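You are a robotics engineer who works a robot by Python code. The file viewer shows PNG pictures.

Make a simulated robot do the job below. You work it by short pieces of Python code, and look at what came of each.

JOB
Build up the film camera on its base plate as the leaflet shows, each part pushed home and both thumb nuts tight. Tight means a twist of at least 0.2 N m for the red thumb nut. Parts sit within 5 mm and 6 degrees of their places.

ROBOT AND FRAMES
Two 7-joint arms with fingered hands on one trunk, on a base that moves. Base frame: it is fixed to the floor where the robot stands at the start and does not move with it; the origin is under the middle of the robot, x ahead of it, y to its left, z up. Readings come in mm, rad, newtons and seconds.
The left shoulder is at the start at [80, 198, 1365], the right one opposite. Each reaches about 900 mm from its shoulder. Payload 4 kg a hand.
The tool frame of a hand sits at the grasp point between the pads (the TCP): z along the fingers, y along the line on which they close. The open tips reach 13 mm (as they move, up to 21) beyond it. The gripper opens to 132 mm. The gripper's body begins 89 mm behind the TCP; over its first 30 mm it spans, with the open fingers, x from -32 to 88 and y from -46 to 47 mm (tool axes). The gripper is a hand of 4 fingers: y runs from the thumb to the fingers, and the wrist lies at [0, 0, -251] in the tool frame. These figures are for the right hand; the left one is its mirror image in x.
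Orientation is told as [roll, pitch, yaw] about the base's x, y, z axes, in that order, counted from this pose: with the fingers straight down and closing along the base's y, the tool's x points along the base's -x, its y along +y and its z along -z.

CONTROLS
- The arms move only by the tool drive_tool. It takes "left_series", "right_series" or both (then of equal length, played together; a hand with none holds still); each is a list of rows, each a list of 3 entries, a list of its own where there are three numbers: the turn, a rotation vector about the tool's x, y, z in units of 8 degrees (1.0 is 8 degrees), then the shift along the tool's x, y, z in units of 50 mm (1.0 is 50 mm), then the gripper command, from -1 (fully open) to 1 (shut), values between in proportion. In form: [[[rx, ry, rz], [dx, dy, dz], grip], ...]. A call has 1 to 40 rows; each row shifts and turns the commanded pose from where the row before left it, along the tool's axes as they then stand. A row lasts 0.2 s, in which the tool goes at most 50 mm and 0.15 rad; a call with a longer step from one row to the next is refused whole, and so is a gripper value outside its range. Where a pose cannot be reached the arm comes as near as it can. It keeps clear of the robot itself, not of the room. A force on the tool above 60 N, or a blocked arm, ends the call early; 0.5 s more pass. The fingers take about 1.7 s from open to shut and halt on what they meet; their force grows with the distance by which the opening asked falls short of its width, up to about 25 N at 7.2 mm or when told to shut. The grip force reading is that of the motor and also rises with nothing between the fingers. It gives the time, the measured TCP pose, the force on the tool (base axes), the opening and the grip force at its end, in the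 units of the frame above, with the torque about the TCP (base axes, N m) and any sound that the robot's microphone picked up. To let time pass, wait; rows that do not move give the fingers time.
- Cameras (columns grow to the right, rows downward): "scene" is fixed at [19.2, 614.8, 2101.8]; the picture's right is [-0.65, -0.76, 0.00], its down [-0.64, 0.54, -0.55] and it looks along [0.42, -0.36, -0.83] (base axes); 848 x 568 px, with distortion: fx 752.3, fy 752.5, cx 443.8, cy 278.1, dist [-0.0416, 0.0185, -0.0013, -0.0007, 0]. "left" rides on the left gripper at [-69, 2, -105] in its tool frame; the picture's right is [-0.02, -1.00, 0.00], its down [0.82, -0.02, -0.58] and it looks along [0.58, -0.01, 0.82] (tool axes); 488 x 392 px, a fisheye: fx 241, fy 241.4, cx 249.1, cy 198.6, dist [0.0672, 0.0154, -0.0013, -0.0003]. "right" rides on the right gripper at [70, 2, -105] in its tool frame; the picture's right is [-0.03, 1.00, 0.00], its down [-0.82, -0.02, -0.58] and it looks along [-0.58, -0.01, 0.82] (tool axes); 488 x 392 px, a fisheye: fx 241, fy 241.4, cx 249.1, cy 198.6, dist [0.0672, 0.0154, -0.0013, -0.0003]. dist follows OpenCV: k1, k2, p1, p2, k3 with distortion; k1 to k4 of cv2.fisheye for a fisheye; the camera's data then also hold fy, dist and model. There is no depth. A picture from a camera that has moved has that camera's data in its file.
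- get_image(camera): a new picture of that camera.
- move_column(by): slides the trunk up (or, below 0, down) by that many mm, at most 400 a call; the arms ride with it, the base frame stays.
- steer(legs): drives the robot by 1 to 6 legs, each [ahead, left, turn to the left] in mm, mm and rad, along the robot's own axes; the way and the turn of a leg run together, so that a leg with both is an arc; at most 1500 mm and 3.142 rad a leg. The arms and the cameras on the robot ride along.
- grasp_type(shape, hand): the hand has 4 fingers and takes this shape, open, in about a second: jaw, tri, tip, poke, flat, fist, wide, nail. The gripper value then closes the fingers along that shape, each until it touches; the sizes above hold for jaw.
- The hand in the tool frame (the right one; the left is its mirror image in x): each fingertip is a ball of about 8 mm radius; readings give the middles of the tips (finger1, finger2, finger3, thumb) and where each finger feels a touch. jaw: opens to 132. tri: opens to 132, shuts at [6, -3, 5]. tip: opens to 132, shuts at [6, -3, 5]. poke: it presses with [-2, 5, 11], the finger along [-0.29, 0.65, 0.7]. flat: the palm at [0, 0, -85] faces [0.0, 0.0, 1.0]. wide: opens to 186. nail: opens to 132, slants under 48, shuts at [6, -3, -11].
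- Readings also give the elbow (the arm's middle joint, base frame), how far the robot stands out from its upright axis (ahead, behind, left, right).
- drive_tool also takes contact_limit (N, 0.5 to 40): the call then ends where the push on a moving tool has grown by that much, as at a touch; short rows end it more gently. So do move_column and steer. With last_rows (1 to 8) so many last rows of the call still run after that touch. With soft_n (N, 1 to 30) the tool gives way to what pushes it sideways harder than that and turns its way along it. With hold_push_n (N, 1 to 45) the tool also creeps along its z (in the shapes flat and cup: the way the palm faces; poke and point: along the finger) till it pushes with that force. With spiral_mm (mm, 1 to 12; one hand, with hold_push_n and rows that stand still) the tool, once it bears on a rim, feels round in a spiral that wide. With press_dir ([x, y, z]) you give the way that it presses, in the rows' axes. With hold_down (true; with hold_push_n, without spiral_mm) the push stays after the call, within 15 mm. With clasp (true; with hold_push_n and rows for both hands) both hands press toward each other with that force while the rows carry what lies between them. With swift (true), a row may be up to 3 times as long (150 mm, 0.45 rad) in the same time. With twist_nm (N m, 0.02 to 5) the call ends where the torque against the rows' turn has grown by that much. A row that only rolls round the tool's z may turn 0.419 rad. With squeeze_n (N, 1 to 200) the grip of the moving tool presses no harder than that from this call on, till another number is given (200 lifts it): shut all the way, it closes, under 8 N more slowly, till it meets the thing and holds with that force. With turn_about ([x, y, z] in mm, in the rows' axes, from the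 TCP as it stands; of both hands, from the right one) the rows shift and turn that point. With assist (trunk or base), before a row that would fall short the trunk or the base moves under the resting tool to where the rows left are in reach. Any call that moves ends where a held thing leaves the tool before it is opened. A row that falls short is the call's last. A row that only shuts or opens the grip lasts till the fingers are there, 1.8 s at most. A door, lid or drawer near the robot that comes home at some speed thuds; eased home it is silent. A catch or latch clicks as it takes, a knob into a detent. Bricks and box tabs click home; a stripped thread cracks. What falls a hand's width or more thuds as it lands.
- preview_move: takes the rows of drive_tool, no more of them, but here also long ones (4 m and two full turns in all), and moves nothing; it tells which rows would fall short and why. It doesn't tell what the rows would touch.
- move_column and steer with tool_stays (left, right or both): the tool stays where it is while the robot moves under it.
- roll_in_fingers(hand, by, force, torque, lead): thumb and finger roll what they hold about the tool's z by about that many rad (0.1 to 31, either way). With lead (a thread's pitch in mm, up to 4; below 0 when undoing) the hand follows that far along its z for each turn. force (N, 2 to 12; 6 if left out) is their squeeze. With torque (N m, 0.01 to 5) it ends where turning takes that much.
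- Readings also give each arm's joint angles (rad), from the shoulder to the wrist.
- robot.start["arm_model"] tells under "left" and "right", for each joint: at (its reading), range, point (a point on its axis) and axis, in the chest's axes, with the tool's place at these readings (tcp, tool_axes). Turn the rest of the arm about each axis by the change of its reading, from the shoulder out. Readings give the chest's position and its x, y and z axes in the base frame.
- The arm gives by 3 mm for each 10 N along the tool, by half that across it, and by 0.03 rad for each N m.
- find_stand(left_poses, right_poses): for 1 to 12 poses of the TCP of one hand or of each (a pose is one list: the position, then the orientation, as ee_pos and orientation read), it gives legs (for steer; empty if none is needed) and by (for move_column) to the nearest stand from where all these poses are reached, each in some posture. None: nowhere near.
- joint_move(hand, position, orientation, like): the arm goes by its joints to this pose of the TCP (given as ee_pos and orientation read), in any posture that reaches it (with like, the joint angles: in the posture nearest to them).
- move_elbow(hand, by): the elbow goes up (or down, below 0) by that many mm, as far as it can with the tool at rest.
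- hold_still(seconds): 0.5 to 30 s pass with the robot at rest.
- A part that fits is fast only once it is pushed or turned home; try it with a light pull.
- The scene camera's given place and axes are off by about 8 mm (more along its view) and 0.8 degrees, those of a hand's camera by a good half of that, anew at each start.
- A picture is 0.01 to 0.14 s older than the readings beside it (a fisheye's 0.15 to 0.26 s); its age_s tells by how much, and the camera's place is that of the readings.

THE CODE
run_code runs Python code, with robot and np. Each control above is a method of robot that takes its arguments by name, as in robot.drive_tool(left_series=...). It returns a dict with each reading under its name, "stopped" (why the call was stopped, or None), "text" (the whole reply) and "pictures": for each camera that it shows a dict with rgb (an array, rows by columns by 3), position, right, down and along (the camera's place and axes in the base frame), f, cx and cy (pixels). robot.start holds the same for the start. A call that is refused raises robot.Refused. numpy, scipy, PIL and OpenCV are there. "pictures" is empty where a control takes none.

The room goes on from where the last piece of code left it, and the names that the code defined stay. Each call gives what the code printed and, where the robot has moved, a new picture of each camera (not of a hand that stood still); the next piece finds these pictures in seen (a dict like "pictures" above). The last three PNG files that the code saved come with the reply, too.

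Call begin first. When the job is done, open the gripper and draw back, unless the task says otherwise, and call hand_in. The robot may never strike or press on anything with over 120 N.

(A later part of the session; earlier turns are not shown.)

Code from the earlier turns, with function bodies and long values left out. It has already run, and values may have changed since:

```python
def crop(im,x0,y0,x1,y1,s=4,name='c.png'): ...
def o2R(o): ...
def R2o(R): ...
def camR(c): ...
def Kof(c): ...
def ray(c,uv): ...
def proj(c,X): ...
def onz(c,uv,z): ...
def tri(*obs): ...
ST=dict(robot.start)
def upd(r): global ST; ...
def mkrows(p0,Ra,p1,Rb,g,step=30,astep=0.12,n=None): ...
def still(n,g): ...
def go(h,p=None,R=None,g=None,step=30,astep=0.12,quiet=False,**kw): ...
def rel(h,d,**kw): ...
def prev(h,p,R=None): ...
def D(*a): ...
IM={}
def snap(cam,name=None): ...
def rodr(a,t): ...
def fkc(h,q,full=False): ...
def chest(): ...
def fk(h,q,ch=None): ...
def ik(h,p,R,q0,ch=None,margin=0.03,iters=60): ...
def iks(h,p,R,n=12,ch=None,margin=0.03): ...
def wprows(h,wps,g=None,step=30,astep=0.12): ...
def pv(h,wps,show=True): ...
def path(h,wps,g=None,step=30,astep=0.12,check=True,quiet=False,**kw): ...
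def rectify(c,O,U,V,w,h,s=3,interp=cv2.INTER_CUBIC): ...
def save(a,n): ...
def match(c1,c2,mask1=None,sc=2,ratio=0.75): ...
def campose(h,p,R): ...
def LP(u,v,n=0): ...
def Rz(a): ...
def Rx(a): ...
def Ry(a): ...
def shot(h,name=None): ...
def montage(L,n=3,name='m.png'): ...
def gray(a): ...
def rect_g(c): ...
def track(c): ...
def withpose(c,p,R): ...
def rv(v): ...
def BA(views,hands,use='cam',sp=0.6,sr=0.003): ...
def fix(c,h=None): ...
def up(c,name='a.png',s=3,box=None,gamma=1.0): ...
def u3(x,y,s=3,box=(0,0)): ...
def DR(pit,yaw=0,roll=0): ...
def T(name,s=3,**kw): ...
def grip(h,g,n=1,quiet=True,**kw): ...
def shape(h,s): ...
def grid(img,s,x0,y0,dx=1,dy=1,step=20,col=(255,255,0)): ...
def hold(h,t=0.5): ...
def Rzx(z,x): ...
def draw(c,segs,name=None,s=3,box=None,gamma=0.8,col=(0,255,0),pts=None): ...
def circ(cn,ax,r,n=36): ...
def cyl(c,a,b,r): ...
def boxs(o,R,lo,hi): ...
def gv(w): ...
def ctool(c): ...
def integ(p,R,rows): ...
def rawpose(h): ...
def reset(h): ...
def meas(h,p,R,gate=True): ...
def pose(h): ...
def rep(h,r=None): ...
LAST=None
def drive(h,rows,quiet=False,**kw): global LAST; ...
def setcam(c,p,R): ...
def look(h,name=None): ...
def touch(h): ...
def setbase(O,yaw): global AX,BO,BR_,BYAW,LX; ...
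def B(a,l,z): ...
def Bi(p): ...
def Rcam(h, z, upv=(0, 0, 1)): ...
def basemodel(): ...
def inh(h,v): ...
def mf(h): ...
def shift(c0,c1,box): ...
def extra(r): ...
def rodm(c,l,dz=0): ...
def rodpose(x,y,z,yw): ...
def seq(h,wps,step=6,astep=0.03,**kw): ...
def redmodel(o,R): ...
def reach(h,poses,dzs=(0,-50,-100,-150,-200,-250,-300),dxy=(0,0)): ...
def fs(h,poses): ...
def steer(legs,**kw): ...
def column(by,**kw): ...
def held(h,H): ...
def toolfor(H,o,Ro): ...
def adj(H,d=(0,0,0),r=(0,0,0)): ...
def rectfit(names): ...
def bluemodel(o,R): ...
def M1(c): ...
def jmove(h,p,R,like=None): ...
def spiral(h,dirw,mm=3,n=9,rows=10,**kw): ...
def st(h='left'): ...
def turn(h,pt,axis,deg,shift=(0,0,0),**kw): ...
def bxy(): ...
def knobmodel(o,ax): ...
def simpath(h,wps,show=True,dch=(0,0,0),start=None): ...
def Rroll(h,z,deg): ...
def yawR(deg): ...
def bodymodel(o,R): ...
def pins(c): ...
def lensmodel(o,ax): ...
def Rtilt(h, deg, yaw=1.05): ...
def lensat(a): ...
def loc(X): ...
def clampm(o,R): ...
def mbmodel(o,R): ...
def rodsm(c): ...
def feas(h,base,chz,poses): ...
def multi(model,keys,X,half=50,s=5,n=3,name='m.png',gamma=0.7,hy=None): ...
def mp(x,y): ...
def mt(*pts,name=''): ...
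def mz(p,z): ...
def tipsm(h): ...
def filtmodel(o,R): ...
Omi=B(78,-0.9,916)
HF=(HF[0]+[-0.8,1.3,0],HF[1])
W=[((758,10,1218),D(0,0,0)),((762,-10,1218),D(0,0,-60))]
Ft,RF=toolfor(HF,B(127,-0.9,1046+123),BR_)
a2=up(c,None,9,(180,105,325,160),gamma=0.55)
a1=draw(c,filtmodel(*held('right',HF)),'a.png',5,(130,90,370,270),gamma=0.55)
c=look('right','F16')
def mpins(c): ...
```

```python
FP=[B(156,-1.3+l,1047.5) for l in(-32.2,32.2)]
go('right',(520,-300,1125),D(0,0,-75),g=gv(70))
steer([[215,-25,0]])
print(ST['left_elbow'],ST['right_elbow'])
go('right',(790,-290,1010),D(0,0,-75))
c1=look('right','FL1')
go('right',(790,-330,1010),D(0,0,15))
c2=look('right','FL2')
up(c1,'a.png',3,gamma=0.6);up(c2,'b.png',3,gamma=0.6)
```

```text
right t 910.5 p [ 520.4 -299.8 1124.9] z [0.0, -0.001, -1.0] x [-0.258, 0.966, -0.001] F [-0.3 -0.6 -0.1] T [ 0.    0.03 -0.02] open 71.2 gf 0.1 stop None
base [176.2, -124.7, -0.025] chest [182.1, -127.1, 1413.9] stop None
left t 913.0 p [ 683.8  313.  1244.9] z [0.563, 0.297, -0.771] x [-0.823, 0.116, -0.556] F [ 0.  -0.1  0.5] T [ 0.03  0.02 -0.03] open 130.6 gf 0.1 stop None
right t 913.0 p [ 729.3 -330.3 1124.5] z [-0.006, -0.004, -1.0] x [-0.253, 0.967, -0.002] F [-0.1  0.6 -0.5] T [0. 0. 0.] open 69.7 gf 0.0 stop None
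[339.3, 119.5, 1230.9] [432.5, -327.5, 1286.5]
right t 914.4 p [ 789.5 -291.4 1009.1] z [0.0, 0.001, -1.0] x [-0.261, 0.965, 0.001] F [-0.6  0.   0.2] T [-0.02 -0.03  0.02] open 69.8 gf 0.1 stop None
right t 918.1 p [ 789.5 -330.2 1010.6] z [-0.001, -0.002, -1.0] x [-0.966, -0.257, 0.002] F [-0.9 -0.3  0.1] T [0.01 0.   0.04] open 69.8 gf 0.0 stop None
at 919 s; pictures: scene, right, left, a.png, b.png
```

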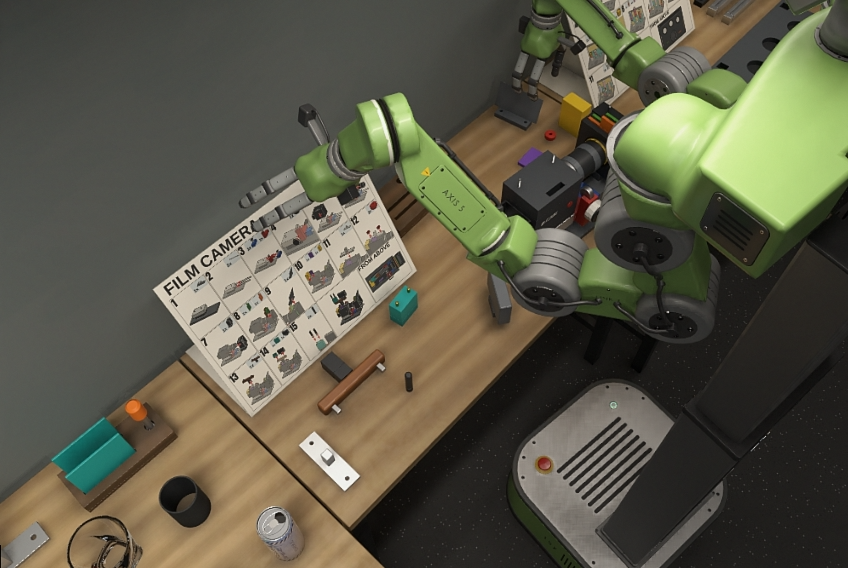

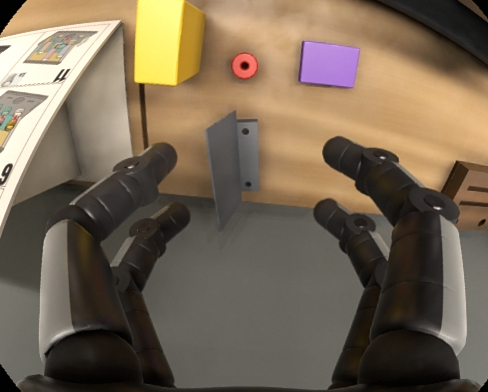

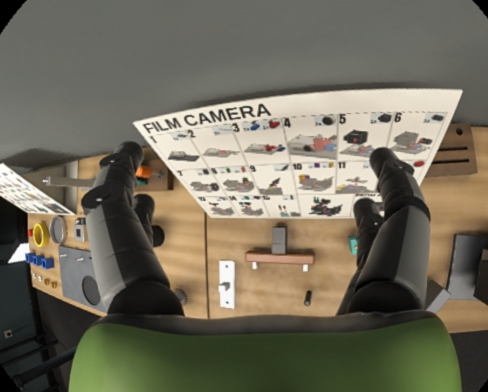

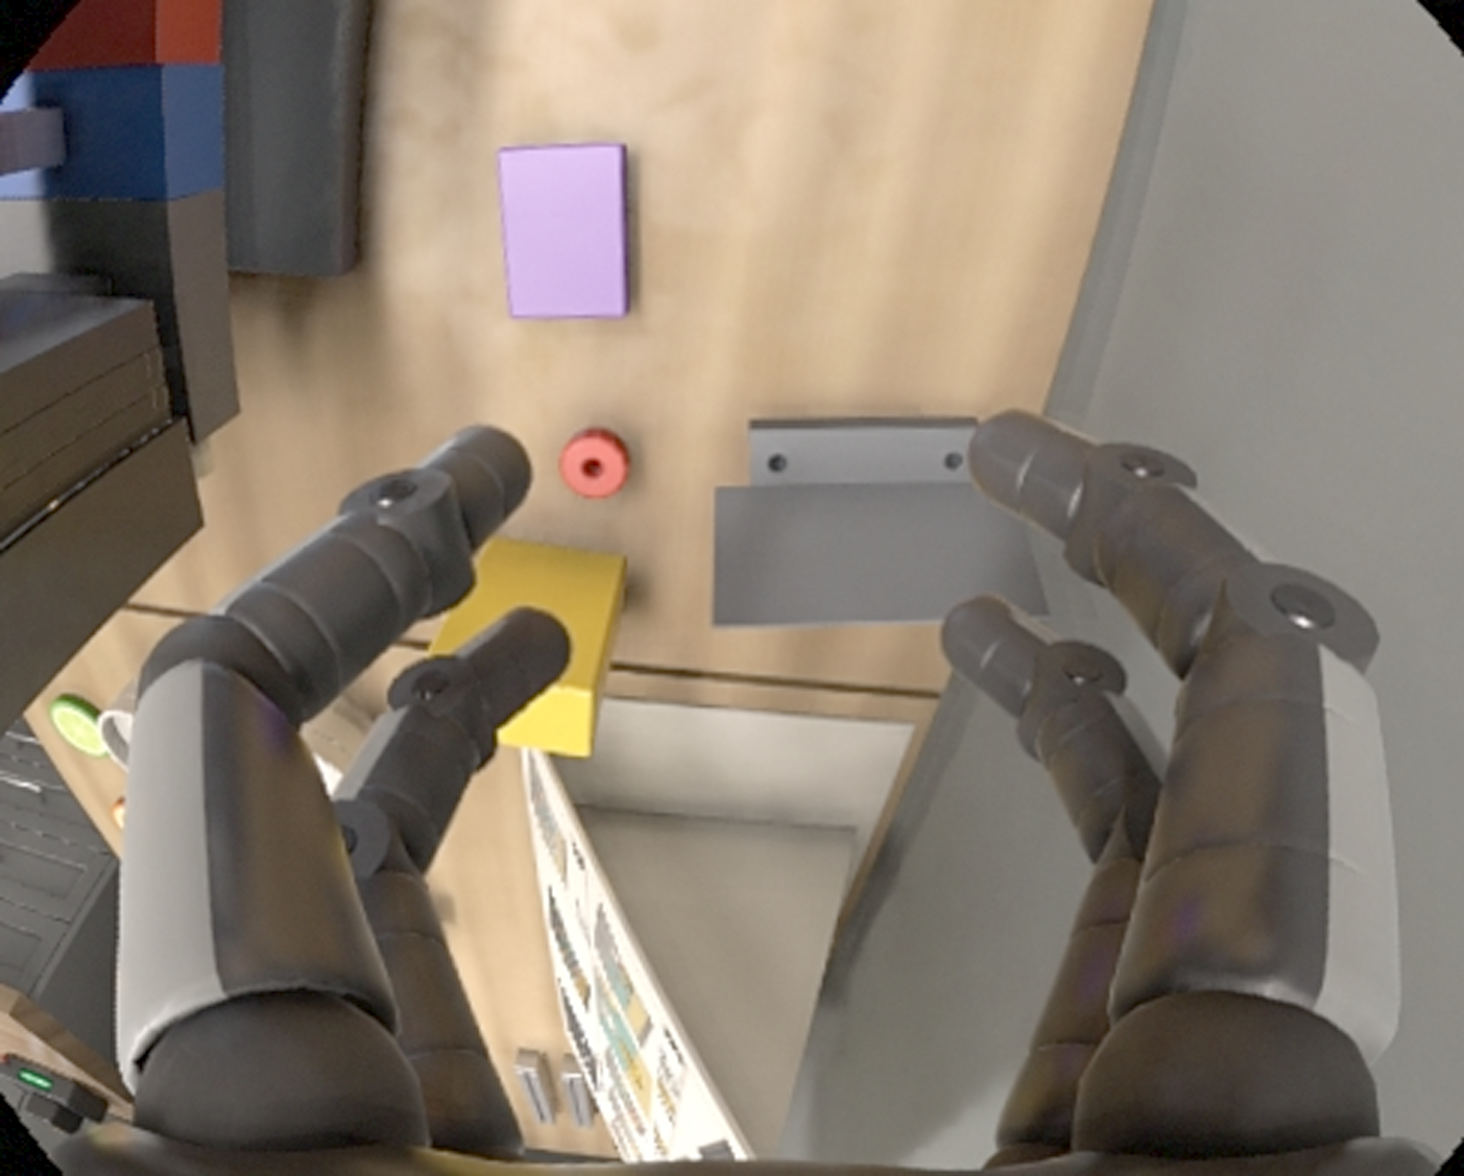

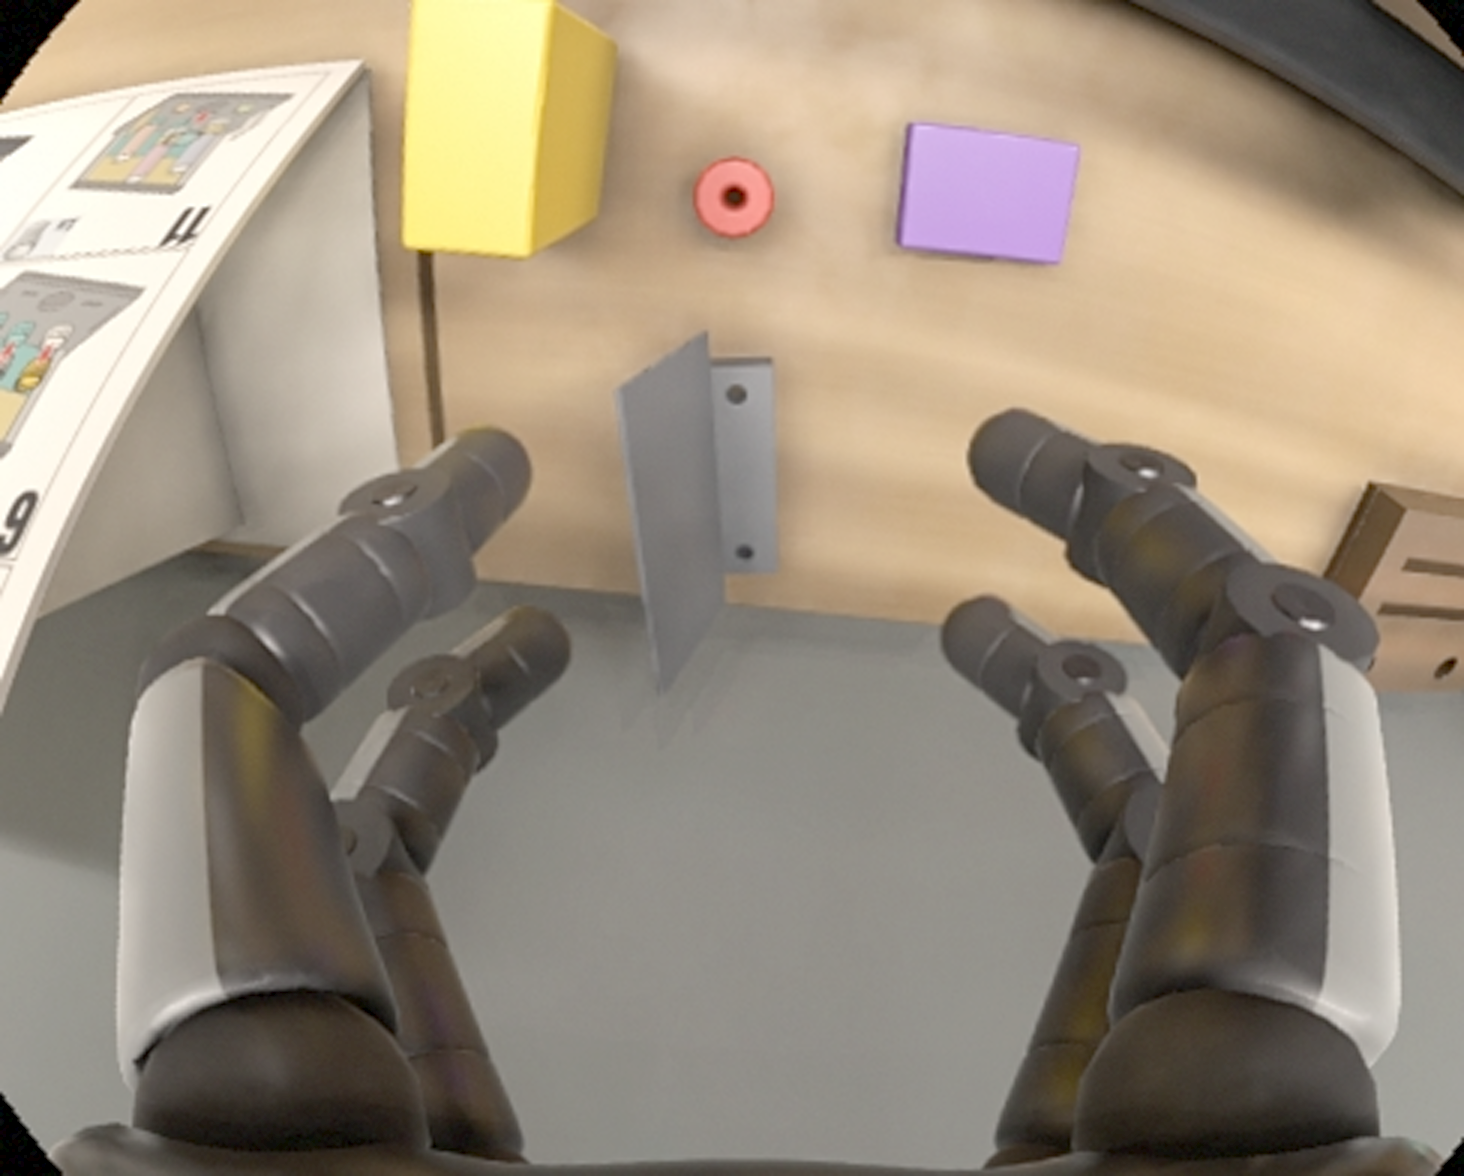

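```python
T('h1',FL1=(777,462),FL2=(736,394));T('h2',FL1=(953,460),FL2=(744,552))
T('pt1',FL1=(713,626),FL2=(619,389));T('pt2',FL1=(1049,614),FL2=(660,692))
T('pb1',FL1=(715,488),FL2=(707,333));T('bar1',FL1=(750,429),FL2=(773,365))
T('cardA',FL1=(501,151),FL2=(1079,146));T('cardB',FL1=(625,144),FL2=(1060,262));T('cardC',FL1=(627,316),FL2=(900,245));T('cardD',FL1=(512,318),FL2=(908,124))
T('nut',FL1=(592,467),FL2=(735,197))
T('y1',FL1=(590,757),FL2=(403,248));T('y2',FL1=(590,688),FL2=(528,257))
print(onz(IM['FL1'],u3(1045,410),862),onz(IM['FL1'],u3(960,640),862),onz(IM['FL2'],u3(800,607),862),onz(IM['FL2'],u3(365,62),862))
```

```text
h1 [ 808.5 -331.6  869.5] e 0.1
h2 [ 870.7 -314.7  869.7] e 0.1
pt1 [ 794.3 -365.5  926.7] e 0.6
pt2 [ 901.7 -337.6  923.4] e 0.6
pb1 [ 788.8 -345.7  872.1] e 0.1
bar1 [ 795.9 -321.7  868.7] e 0.3
cardA [ 697.7 -245.2  867.5] e 0.6
cardB [ 735.8 -236.8  865.9] e 0.8
cardC [ 746.5 -291.5  866.8] e 0.5
cardD [ 708.3 -299.8  866.6] e 0.2
nut [ 743.8 -346.3  873.8] e 0.1
y1 [ 762.7 -420.6  941.3] e 0.5
y2 [ 760.3 -389.7  939.8] e 0.4
[ 900.99 -288.87  862.  ] [ 910.64 -398.14  862.  ] [ 896.33 -284.53  862.  ] [ 719.07 -474.55  862.  ]
at 919 s; pictures: none, as the robot has not moved
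```

```python
Ofl=np.array([839.6,-323.15,862.]);Rfl=Rz(-74.8)
def flagmodel(o,R):
    S=boxs(o,R,(-13,-41.5,0),(13,41.5,8))
    for l in(-32.2,32.2): S+=[circ(o+R@[0,l,8],R[:,2],3.2)]
    Rp=R@Ry(20.5);S+=boxs(o+R@[9.2,0,9.5],Rp,(-1,-55,0),(1,55,58))
    return S
multi(flagmodel(Ofl,Rfl),['FL1','FL2','MB11','S4'],Ofl+Rfl@[12,0,25],half=75,s=4,n=2,gamma=0.6)
Rp=Rfl@Ry(20.5);sl=Rp[:,2];uu=Rp[:,1]
zt=-(sl*np.cos(np.radians(8))-uu*np.sin(np.radians(8)))
Rg=Rzx(zt,-uu);Pg=Ofl+Rfl@[9.2,-10,9.5]+sl*49
print(Pg,Rg,Pg-251*zt,Pg-105*zt+88*Rg[:,0])
W=[(Pg-zt*75,Rg),(Pg-zt*35,Rg),(Pg,Rg)];simpath('right',W)
```

```text
[ 836.86 -351.21  917.4 ] [[-0.97 -0.25  0.04]
 [-0.21  0.9   0.37]
 [-0.13  0.35 -0.93]] [ 825.97 -444.37 1150.21] [ 747.09 -408.89 1003.32]
q [ 0.23  0.75  0.37  0.5   1.06 -2.04 -1.35] err 0.0 min6 2.04 j3rel [ 184. -228. -123.] j4 [ 526. -396. 1243.] wrist [ 823. -472. 1220.]
q [ 0.2   0.79  0.24  0.48  0.99 -1.9  -1.44] err 0.0 min6 1.90 j3rel [ 190. -227. -118.] j4 [ 530. -389. 1236.] wrist [ 824. -458. 1183.]
q [ 0.18  0.89  0.09  0.43  0.92 -1.74 -1.54] err 0.0 min6 1.74 j3rel [ 201. -226. -106.] j4 [ 537. -385. 1238.] wrist [ 826. -445. 1150.]
at 919 s; pictures: m.png
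```

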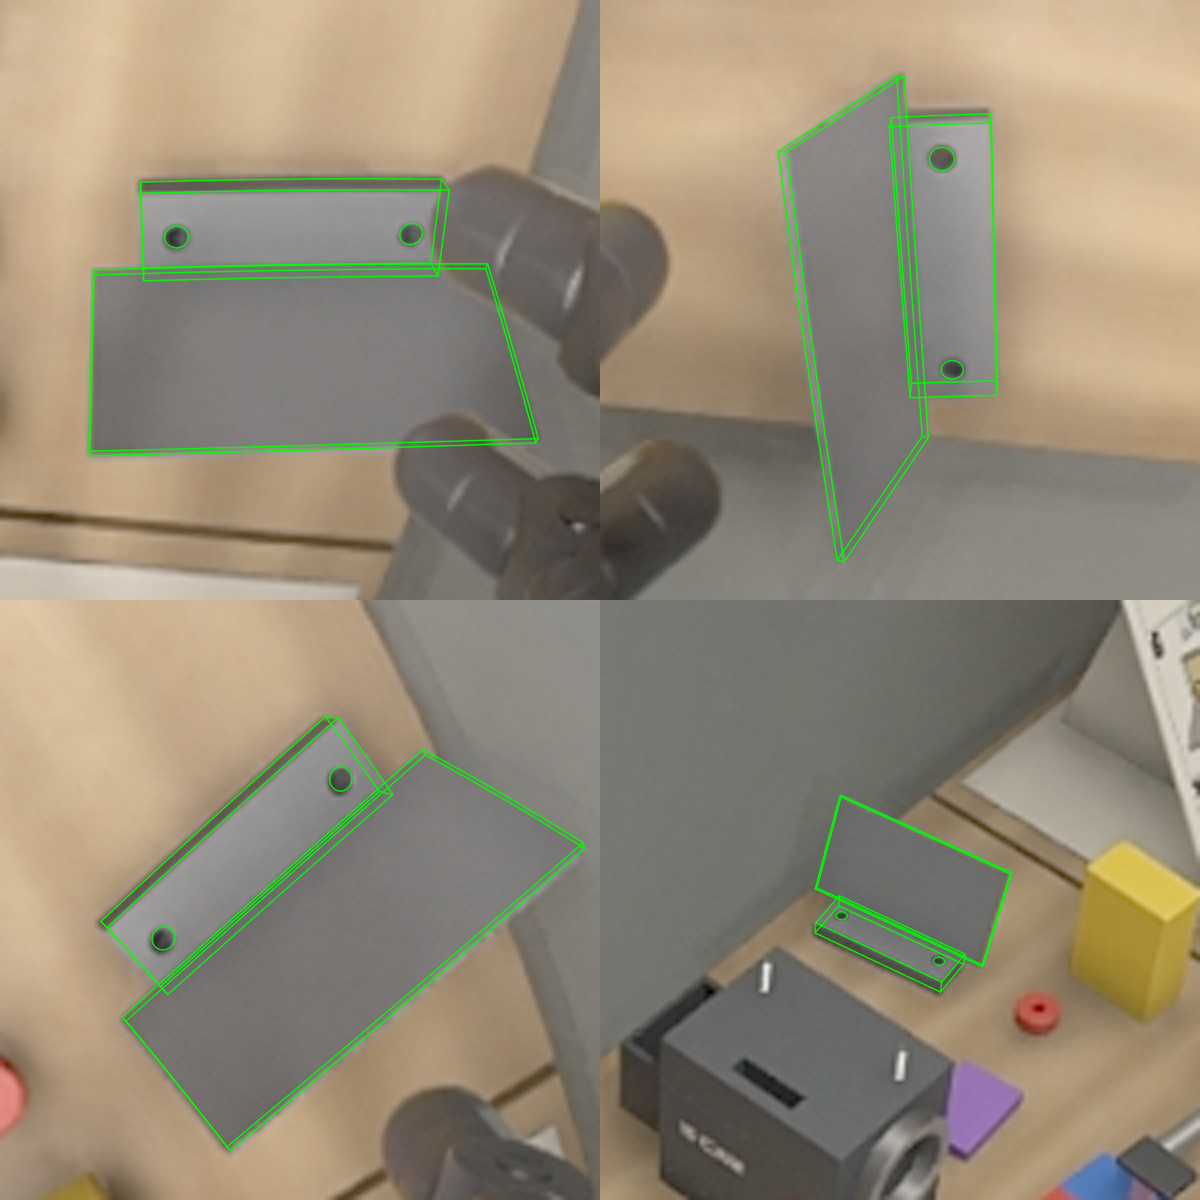

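```python
def plane(c,p,q):
    n=np.cross(ray(c,p),ray(c,q));n/=np.linalg.norm(n);return n,n@c['position']
n1,d1=plane(IM['FL2'],u3(365,62),u3(2,712));n2,d2=plane(IM['FL1'],u3(525,752),u3(617,1160))
n3,d3=plane(IM['S4'],u3(1193,230,2),u3(1127,5,2))
for z in (862,1000,1125):
    A=np.array([n1,n2,n3]);b=np.array([d1,d2,d3]);xy=np.linalg.lstsq(A[:,:2],b-A[:,2]*z,rcond=None);print(z,xy[0],xy[1])
```

```text
862 [ 717.3  -472.79] [0.09]
1000 [ 764.68 -439.6 ] [6.88]
1125 [ 807.6  -409.53] [27.75]
at 919 s; pictures: none, as the robot has not moved
```

```python
n2,d2=plane(IM['FL1'],u3(540,752),u3(752,1160))
for z in (862,1000,1125):
    A=np.array([n1,n2,n3]);b=np.array([d1,d2,d3]);xy=np.linalg.lstsq(A[:,:2],b-A[:,2]*z,rcond=None);print(z,xy[0],xy[1])
```

```text
862 [ 714.88 -470.94] [0.03]
1000 [ 796.54 -463.9 ] [0.71]
1125 [ 870.52 -457.52] [3.07]
at 919 s; pictures: none, as the robot has not moved
```

```python
ph=np.radians(20);zt=-(sl*np.cos(ph)-uu*np.sin(ph))
Rg=Rzx(zt,-uu);Pg=Ofl+Rfl@[9.2,-30,9.5]+sl*46
print(Pg,Pg-251*zt,Pg-105*zt+88*Rg[:,0])
W=[((790,-330,1000),Rg),(Pg+[0,3,38],Rg)];simpath('right',W+[(Pg,Rg)])
path('right',W,g=gv(40),step=12,astep=0.08,contact_limit=5)
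c0=look('right','FL3')
draw(c0,flagmodel(Ofl,Rfl),'a.png',3,gamma=0.6)
```

```text
[ 817.29 -355.44  914.59] [ 756.1  -457.66 1135.51] [ 709.13 -409.71  978.81]
q [ 0.2   0.16  0.77  0.92  1.16 -2.06 -1.21] err 0.0 min6 2.06 j3rel [ 100. -206. -166.] j4 [ 433. -366. 1171.] wrist [ 729. -432. 1221.]
q [ 0.23  0.35  0.55  0.79  1.07 -1.87 -1.41] err 0.0 min6 1.87 j3rel [ 129. -214. -158.] j4 [ 458. -378. 1174.] wrist [ 756. -455. 1174.]
q [ 0.23  0.39  0.44  0.75  1.01 -1.74 -1.52] err 0.0 min6 1.74 j3rel [ 136. -216. -155.] j4 [ 460. -380. 1168.] wrist [ 756. -458. 1136.]
right t 922.8 p [ 817.6 -352.1  952.8] z [0.244, 0.408, -0.88] x [-0.938, -0.132, -0.322] F [ 0.2  0.1 -0.9] T [ 0.   -0.01  0.  ] open 40.9 gf 0.0 stop None
at 923 s; pictures: scene, right, a.png
```

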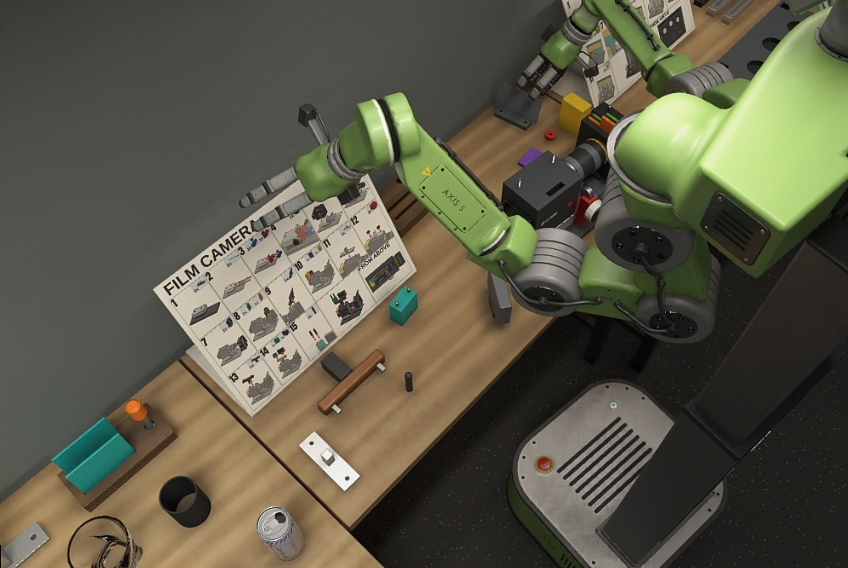

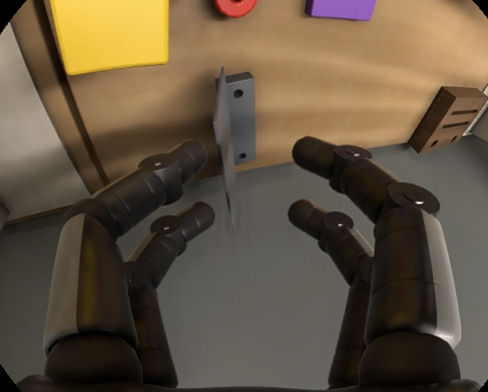

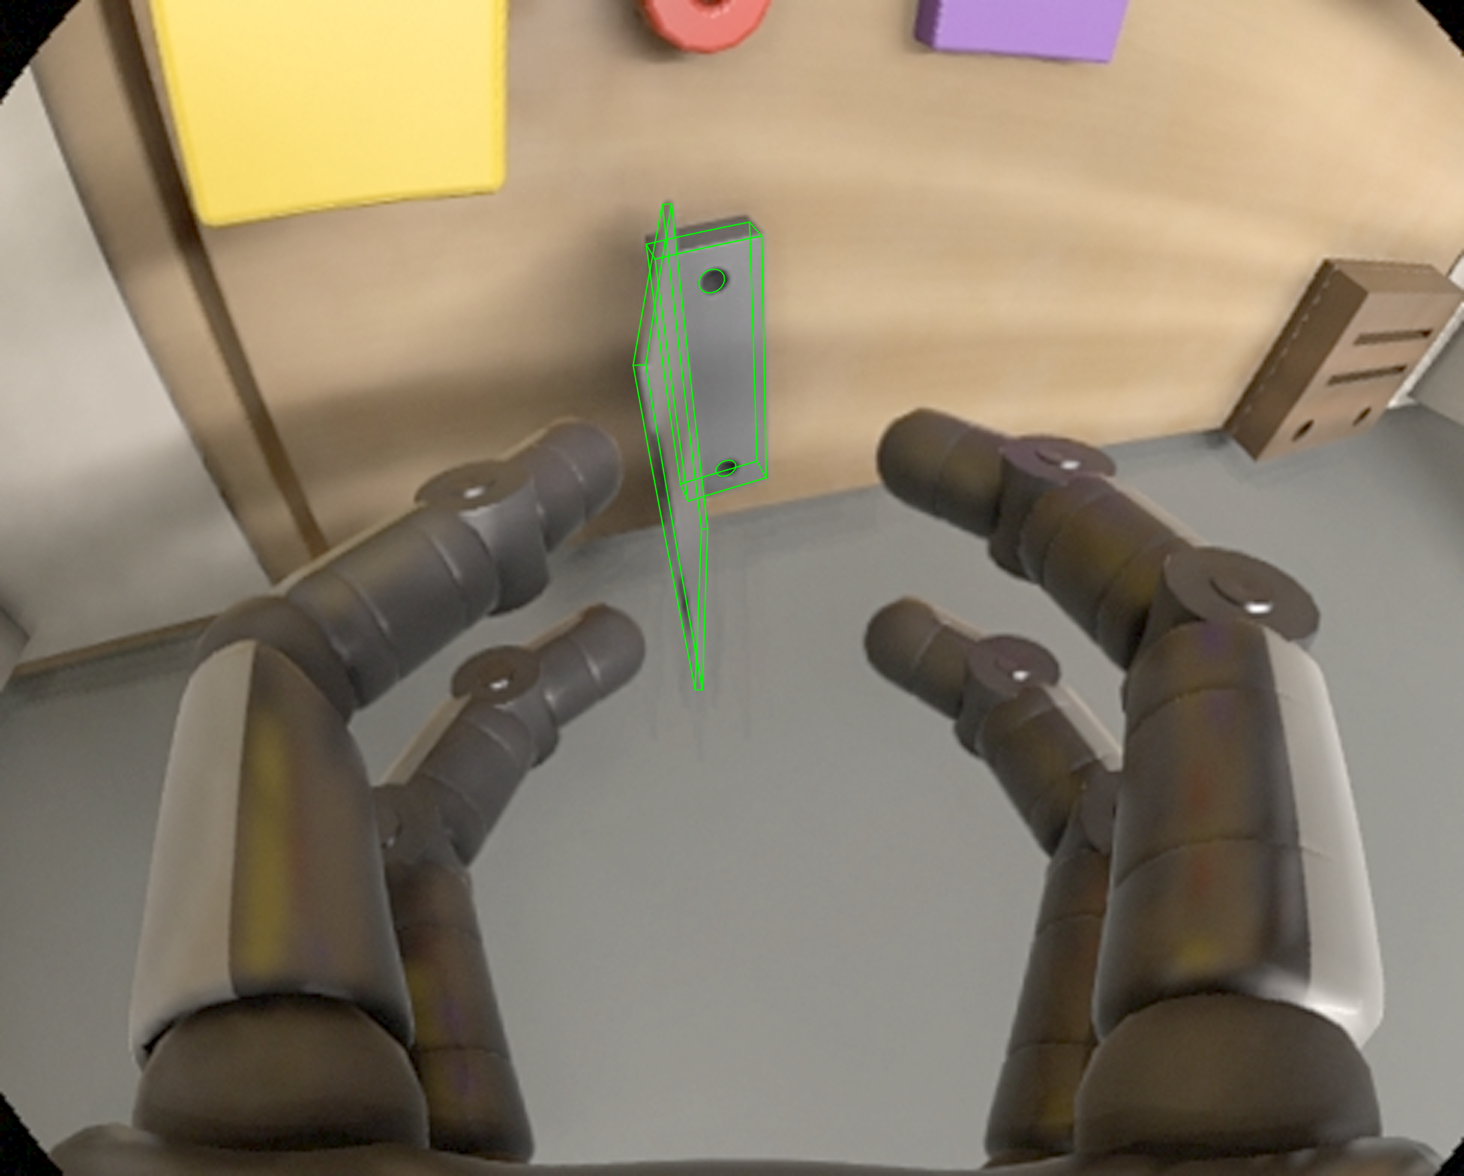

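```python
go('right',Pg,Rg,step=5,contact_limit=3)
c0=look('right','FL4')
a1=draw(c0,flagmodel(Ofl,Rfl),None,3,(130,30,370,300),gamma=0.6)
if not LAST['stopped']:
    grip('right',gv(10));grip('right',1,squeeze_n=12,quiet=False);grip('right',1,3,quiet=False)
    print(ST['right_fingertips'],touch('right'));mf('right')
c=look('right','FL5')
a2=draw(c,flagmodel(Ofl,Rfl),None,3,(130,30,370,300),gamma=0.6);montage([a1,a2],2,'m.png')
```

```text
right t 925.3 p [ 817.4 -355.2  914.7] z [0.244, 0.408, -0.88] x [-0.938, -0.131, -0.321] F [-0.4  0.8 -0.3] T [-0.01 -0.01  0.  ] open 40.9 gf 0.1 stop None
right t 928.2 p [ 817.5 -354.8  914.8] z [0.245, 0.408, -0.88] x [-0.937, -0.132, -0.322] F [-0.4 -0.1  0.1] T [-0.02 -0.01  0.01] open 0.3 gf 12.0 stop None
right t 929.0 p [ 817.5 -354.9  914.7] z [0.245, 0.408, -0.88] x [-0.937, -0.132, -0.322] F [-0.8 -0.6 -0.1] T [-0.05  0.   -0.01] open 0.3 gf 11.6 stop None
[[18.7, 7.0, 4.8], [-18.9, 5.8, 4.5], [-17.8, -5.9, 4.5], [18.0, -5.0, 4.6]] {'right_touch': [[18.8, 2.4, 5.0], [-17.4, 0.9, 4.9], [-18.9, -0.9, 5.2], [18.2, -0.2, 5.0]]}
meanF [0.05 0.23 0.06] T [-0.04  0.   -0.03] B [174.  239.1 914.7]
at 930 s; pictures: scene, right, m.png
```

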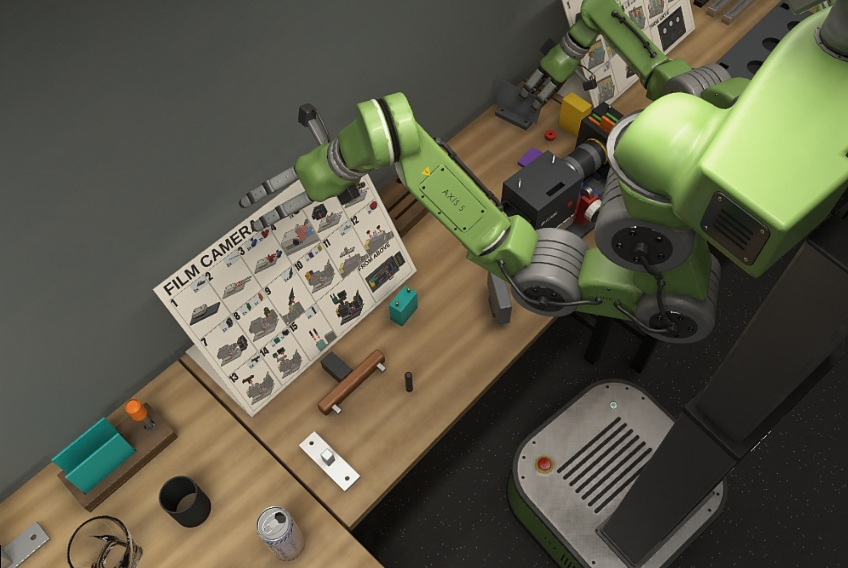

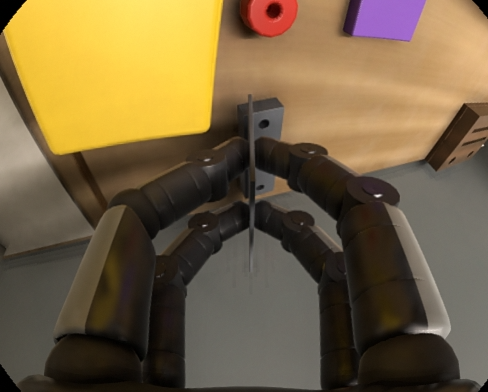

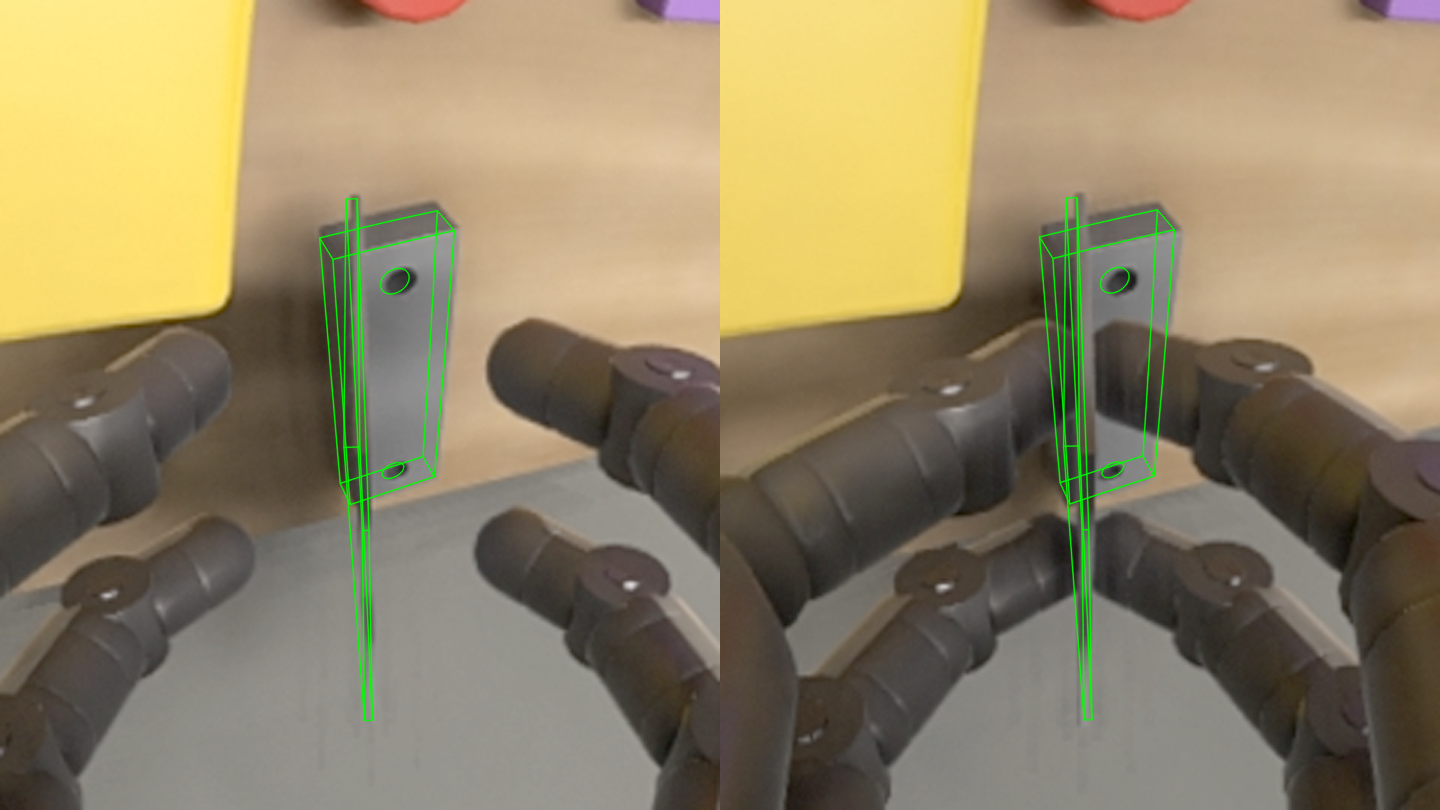

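```python
p,R=pose('right');HFl=(R.T@(Ofl-p),R.T@Rfl)
rel('right',[-8,6,14],step=4,contact_limit=3);mf('right')
Ft,RF=toolfor(HFl,B(156,-1.3,1047.5),BR_);print(Ft,Ft-251*RF[:,2])
W=[((795,-335,1000),Rg),((785,-335,1150),Rg)]
simpath('right',W);simpath('right',[(Ft+[0,0,50],RF),(Ft,RF)],dch=(-210,0,0))
path('right',W,step=20)
steer([[-210,0,0]])
W=[(Ft+[0,0,45],RF),(Ft+[0,0,24],RF)];simpath('right',W);path('right',W,step=12,astep=0.08)
c=look('right','FL6')
def fpins(c): return sum([cyl(c,P,P+[0,0,13],2.6) for P in FP],[])
draw(c,flagmodel(*held('right',HFl))+fpins(c),'a.png',7,(190,50,330,210),gamma=0.6)
up(c,'b.png',7,(190,50,330,210),gamma=0.6)
```

```text
right t 931.4 p [ 809.6 -349.   928.9] z [0.246, 0.408, -0.879] x [-0.937, -0.132, -0.323] F [-0.6 -0.3 -0.3] T [-0.02  0.02  0.02] open 0.3 gf 11.8 stop None
meanF [-0.11 -0.03 -0.73] T [-0.04  0.06  0.02] B [167.9 231.2 928.9]
[ 547.7  -366.79 1100.27] [ 463.05 -451.06 1321.03]
q [ 0.2   0.19  0.76  0.9   1.16 -2.05 -1.22] err 0.0 min6 1.93 j3rel [ 104. -207. -165.] j4 [ 438. -369. 1174.] wrist [ 734. -437. 1221.]
q [ 0.21  0.19  1.15  0.78  1.47 -2.48 -0.81] err 0.0 min6 2.14 j3rel [ 105. -207. -165.] j4 [ 453. -373. 1241.] wrist [ 724. -437. 1371.]
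q [ 0.26 -0.01  1.27  0.95  1.41 -2.46 -0.65] err 0.0 min6 1.91 j3rel [  71. -199. -168.] j4 [ 206. -375. 1222.] wrist [ 463. -451. 1371.]
q [ 0.26 -0.04  1.12  1.04  1.31 -2.33 -0.78] err 0.0 min6 2.33 j3rel [  66. -198. -168.] j4 [ 195. -372. 1193.] wrist [ 463. -451. 1321.]
right t 934.8 p [ 784.9 -335.3 1150. ] z [0.244, 0.408, -0.88] x [-0.938, -0.131, -0.321] F [0.5 0.4 0.2] T [-0.02  0.05 -0.02] open 0.3 gf 11.9 stop None
base [-34.6, -122.7, -0.029] chest [-36.9, -122.1, 1415.5] stop None
left t 937.0 p [ 465.9  317.2 1247. ] z [0.567, 0.298, -0.768] x [-0.82, 0.117, -0.56] F [ 0.3  0.6 -0.7] T [-0.02  0.    0.01] open 130.6 gf 0.1 stop None
right t 937.0 p [ 566.5 -331.8 1151.1] z [0.247, 0.408, -0.879] x [-0.937, -0.13, -0.324] F [ 0.8 -0.2 -0.3] T [-0.01  0.01 -0.01] open 0.3 gf 11.9 stop None
q [ 0.27 -0.    1.25  0.9   1.35 -2.38 -0.73] err 0.0 min6 2.38 j3rel [  73. -200. -168.] j4 [ 200. -371. 1229.] wrist [ 463. -451. 1366.]
q [ 0.27 -0.02  1.2   0.94  1.31 -2.33 -0.78] err 0.0 min6 2.33 j3rel [  71. -199. -168.] j4 [ 196. -370. 1217.] wrist [ 463. -451. 1345.]
right t 938.6 p [ 551.1 -365.6 1121.7] z [0.334, 0.336, -0.88] x [-0.942, 0.1, -0.32] F [-0.3 -0.2 -0.8] T [0.02 0.01 0.01] open 0.3 gf 12.0 stop None
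at 939 s; pictures: scene, right, left, a.png, b.png
```

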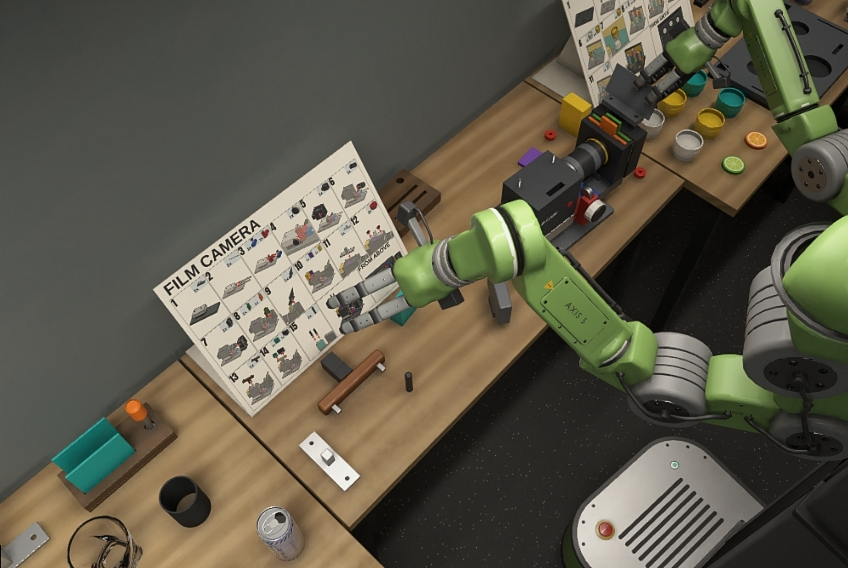

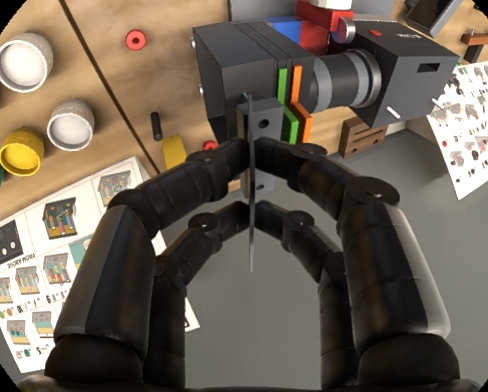

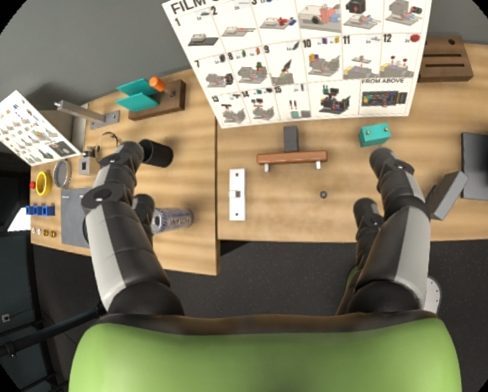

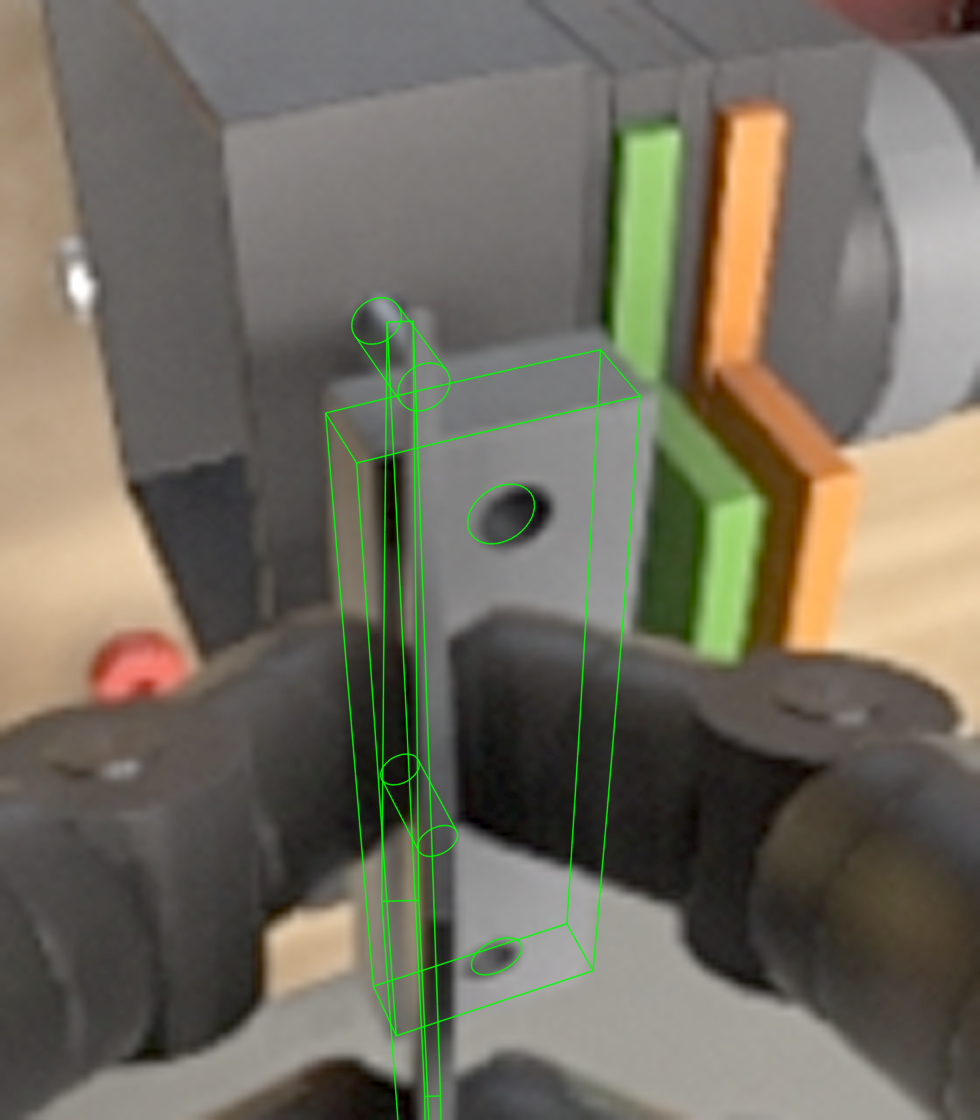

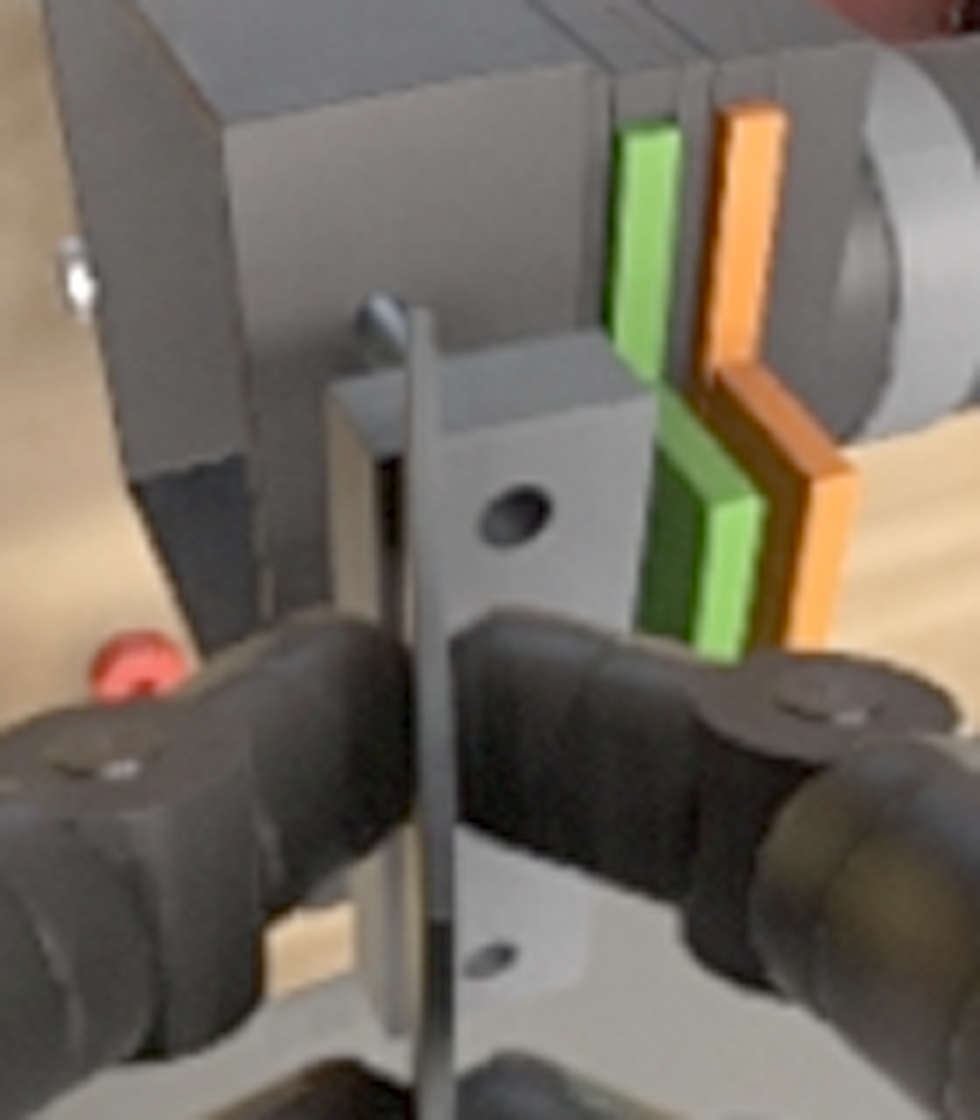

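```python
ZT=860
def onplane(c,uv,P,n):
    d=ray(c,uv);return c['position']+d*((np.array(P)-c['position'])@n)/(d@n)
o,Ro=held('right',HFl);bx=(190,50)
hA=onplane(c,u3(516,515,7,bx),o+Ro[:,2]*7.7,Ro[:,2]);hB=onplane(c,u3(489,959,7,bx),o+Ro[:,2]*7.7,Ro[:,2])
a_,b_=Ro.T@(hA-o),Ro.T@(hB-o);print(a_,b_)
ang=np.degrees(np.arctan2(-(b_-a_)[0],(b_-a_)[1]));print(ang)
HFl=adj(HFl,[(a_[0]+b_[0])/2,(a_[1]+b_[1])/2,-2.3],[0,0,ang])
def flagmodel(o,R):
    S=boxs(o,R,(-13,-41.5,0),(13,41.5,10))
    for l in(-32.2,32.2): S+=[circ(o+R@[0,l,10],R[:,2],3.2)]
    Rp=R@Ry(20.5);S+=boxs(o+R@[9.2,0,11.5],Rp,(-1,-55,0),(1,55,58))
    return S
pn=onplane(c,u3(381,319,7,bx),[0,0,1047.5],np.array([0,0,1.]));print(Bi(pn))
Ft,RF=toolfor(HFl,B(156,-1.3,1047.5),BR_)
go('right',Ft+[0,0,17],RF,step=4)
c=look('right','FL7');print(Bi(held('right',HFl)[0]))
draw(c,flagmodel(*held('right',HFl))+fpins(c),'a.png',7,(190,50,330,210),gamma=0.6)
```

```text
[ -1.6  -31.38   7.7 ] [ 0.78 32.76  7.7 ]
-2.1269898358520587
[ 155.49  -33.56 1047.5 ]
right t 939.9 p [ 548.3 -368.3 1120.1] z [0.325, 0.347, -0.88] x [-0.944, 0.066, -0.323] F [ 0.9  0.  -0.4] T [-0.03 -0.03 -0.01] open 0.3 gf 12.2 stop None
[ 156.06   -0.66 1064.92]
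at 940 s; pictures: scene, right, a.png
```

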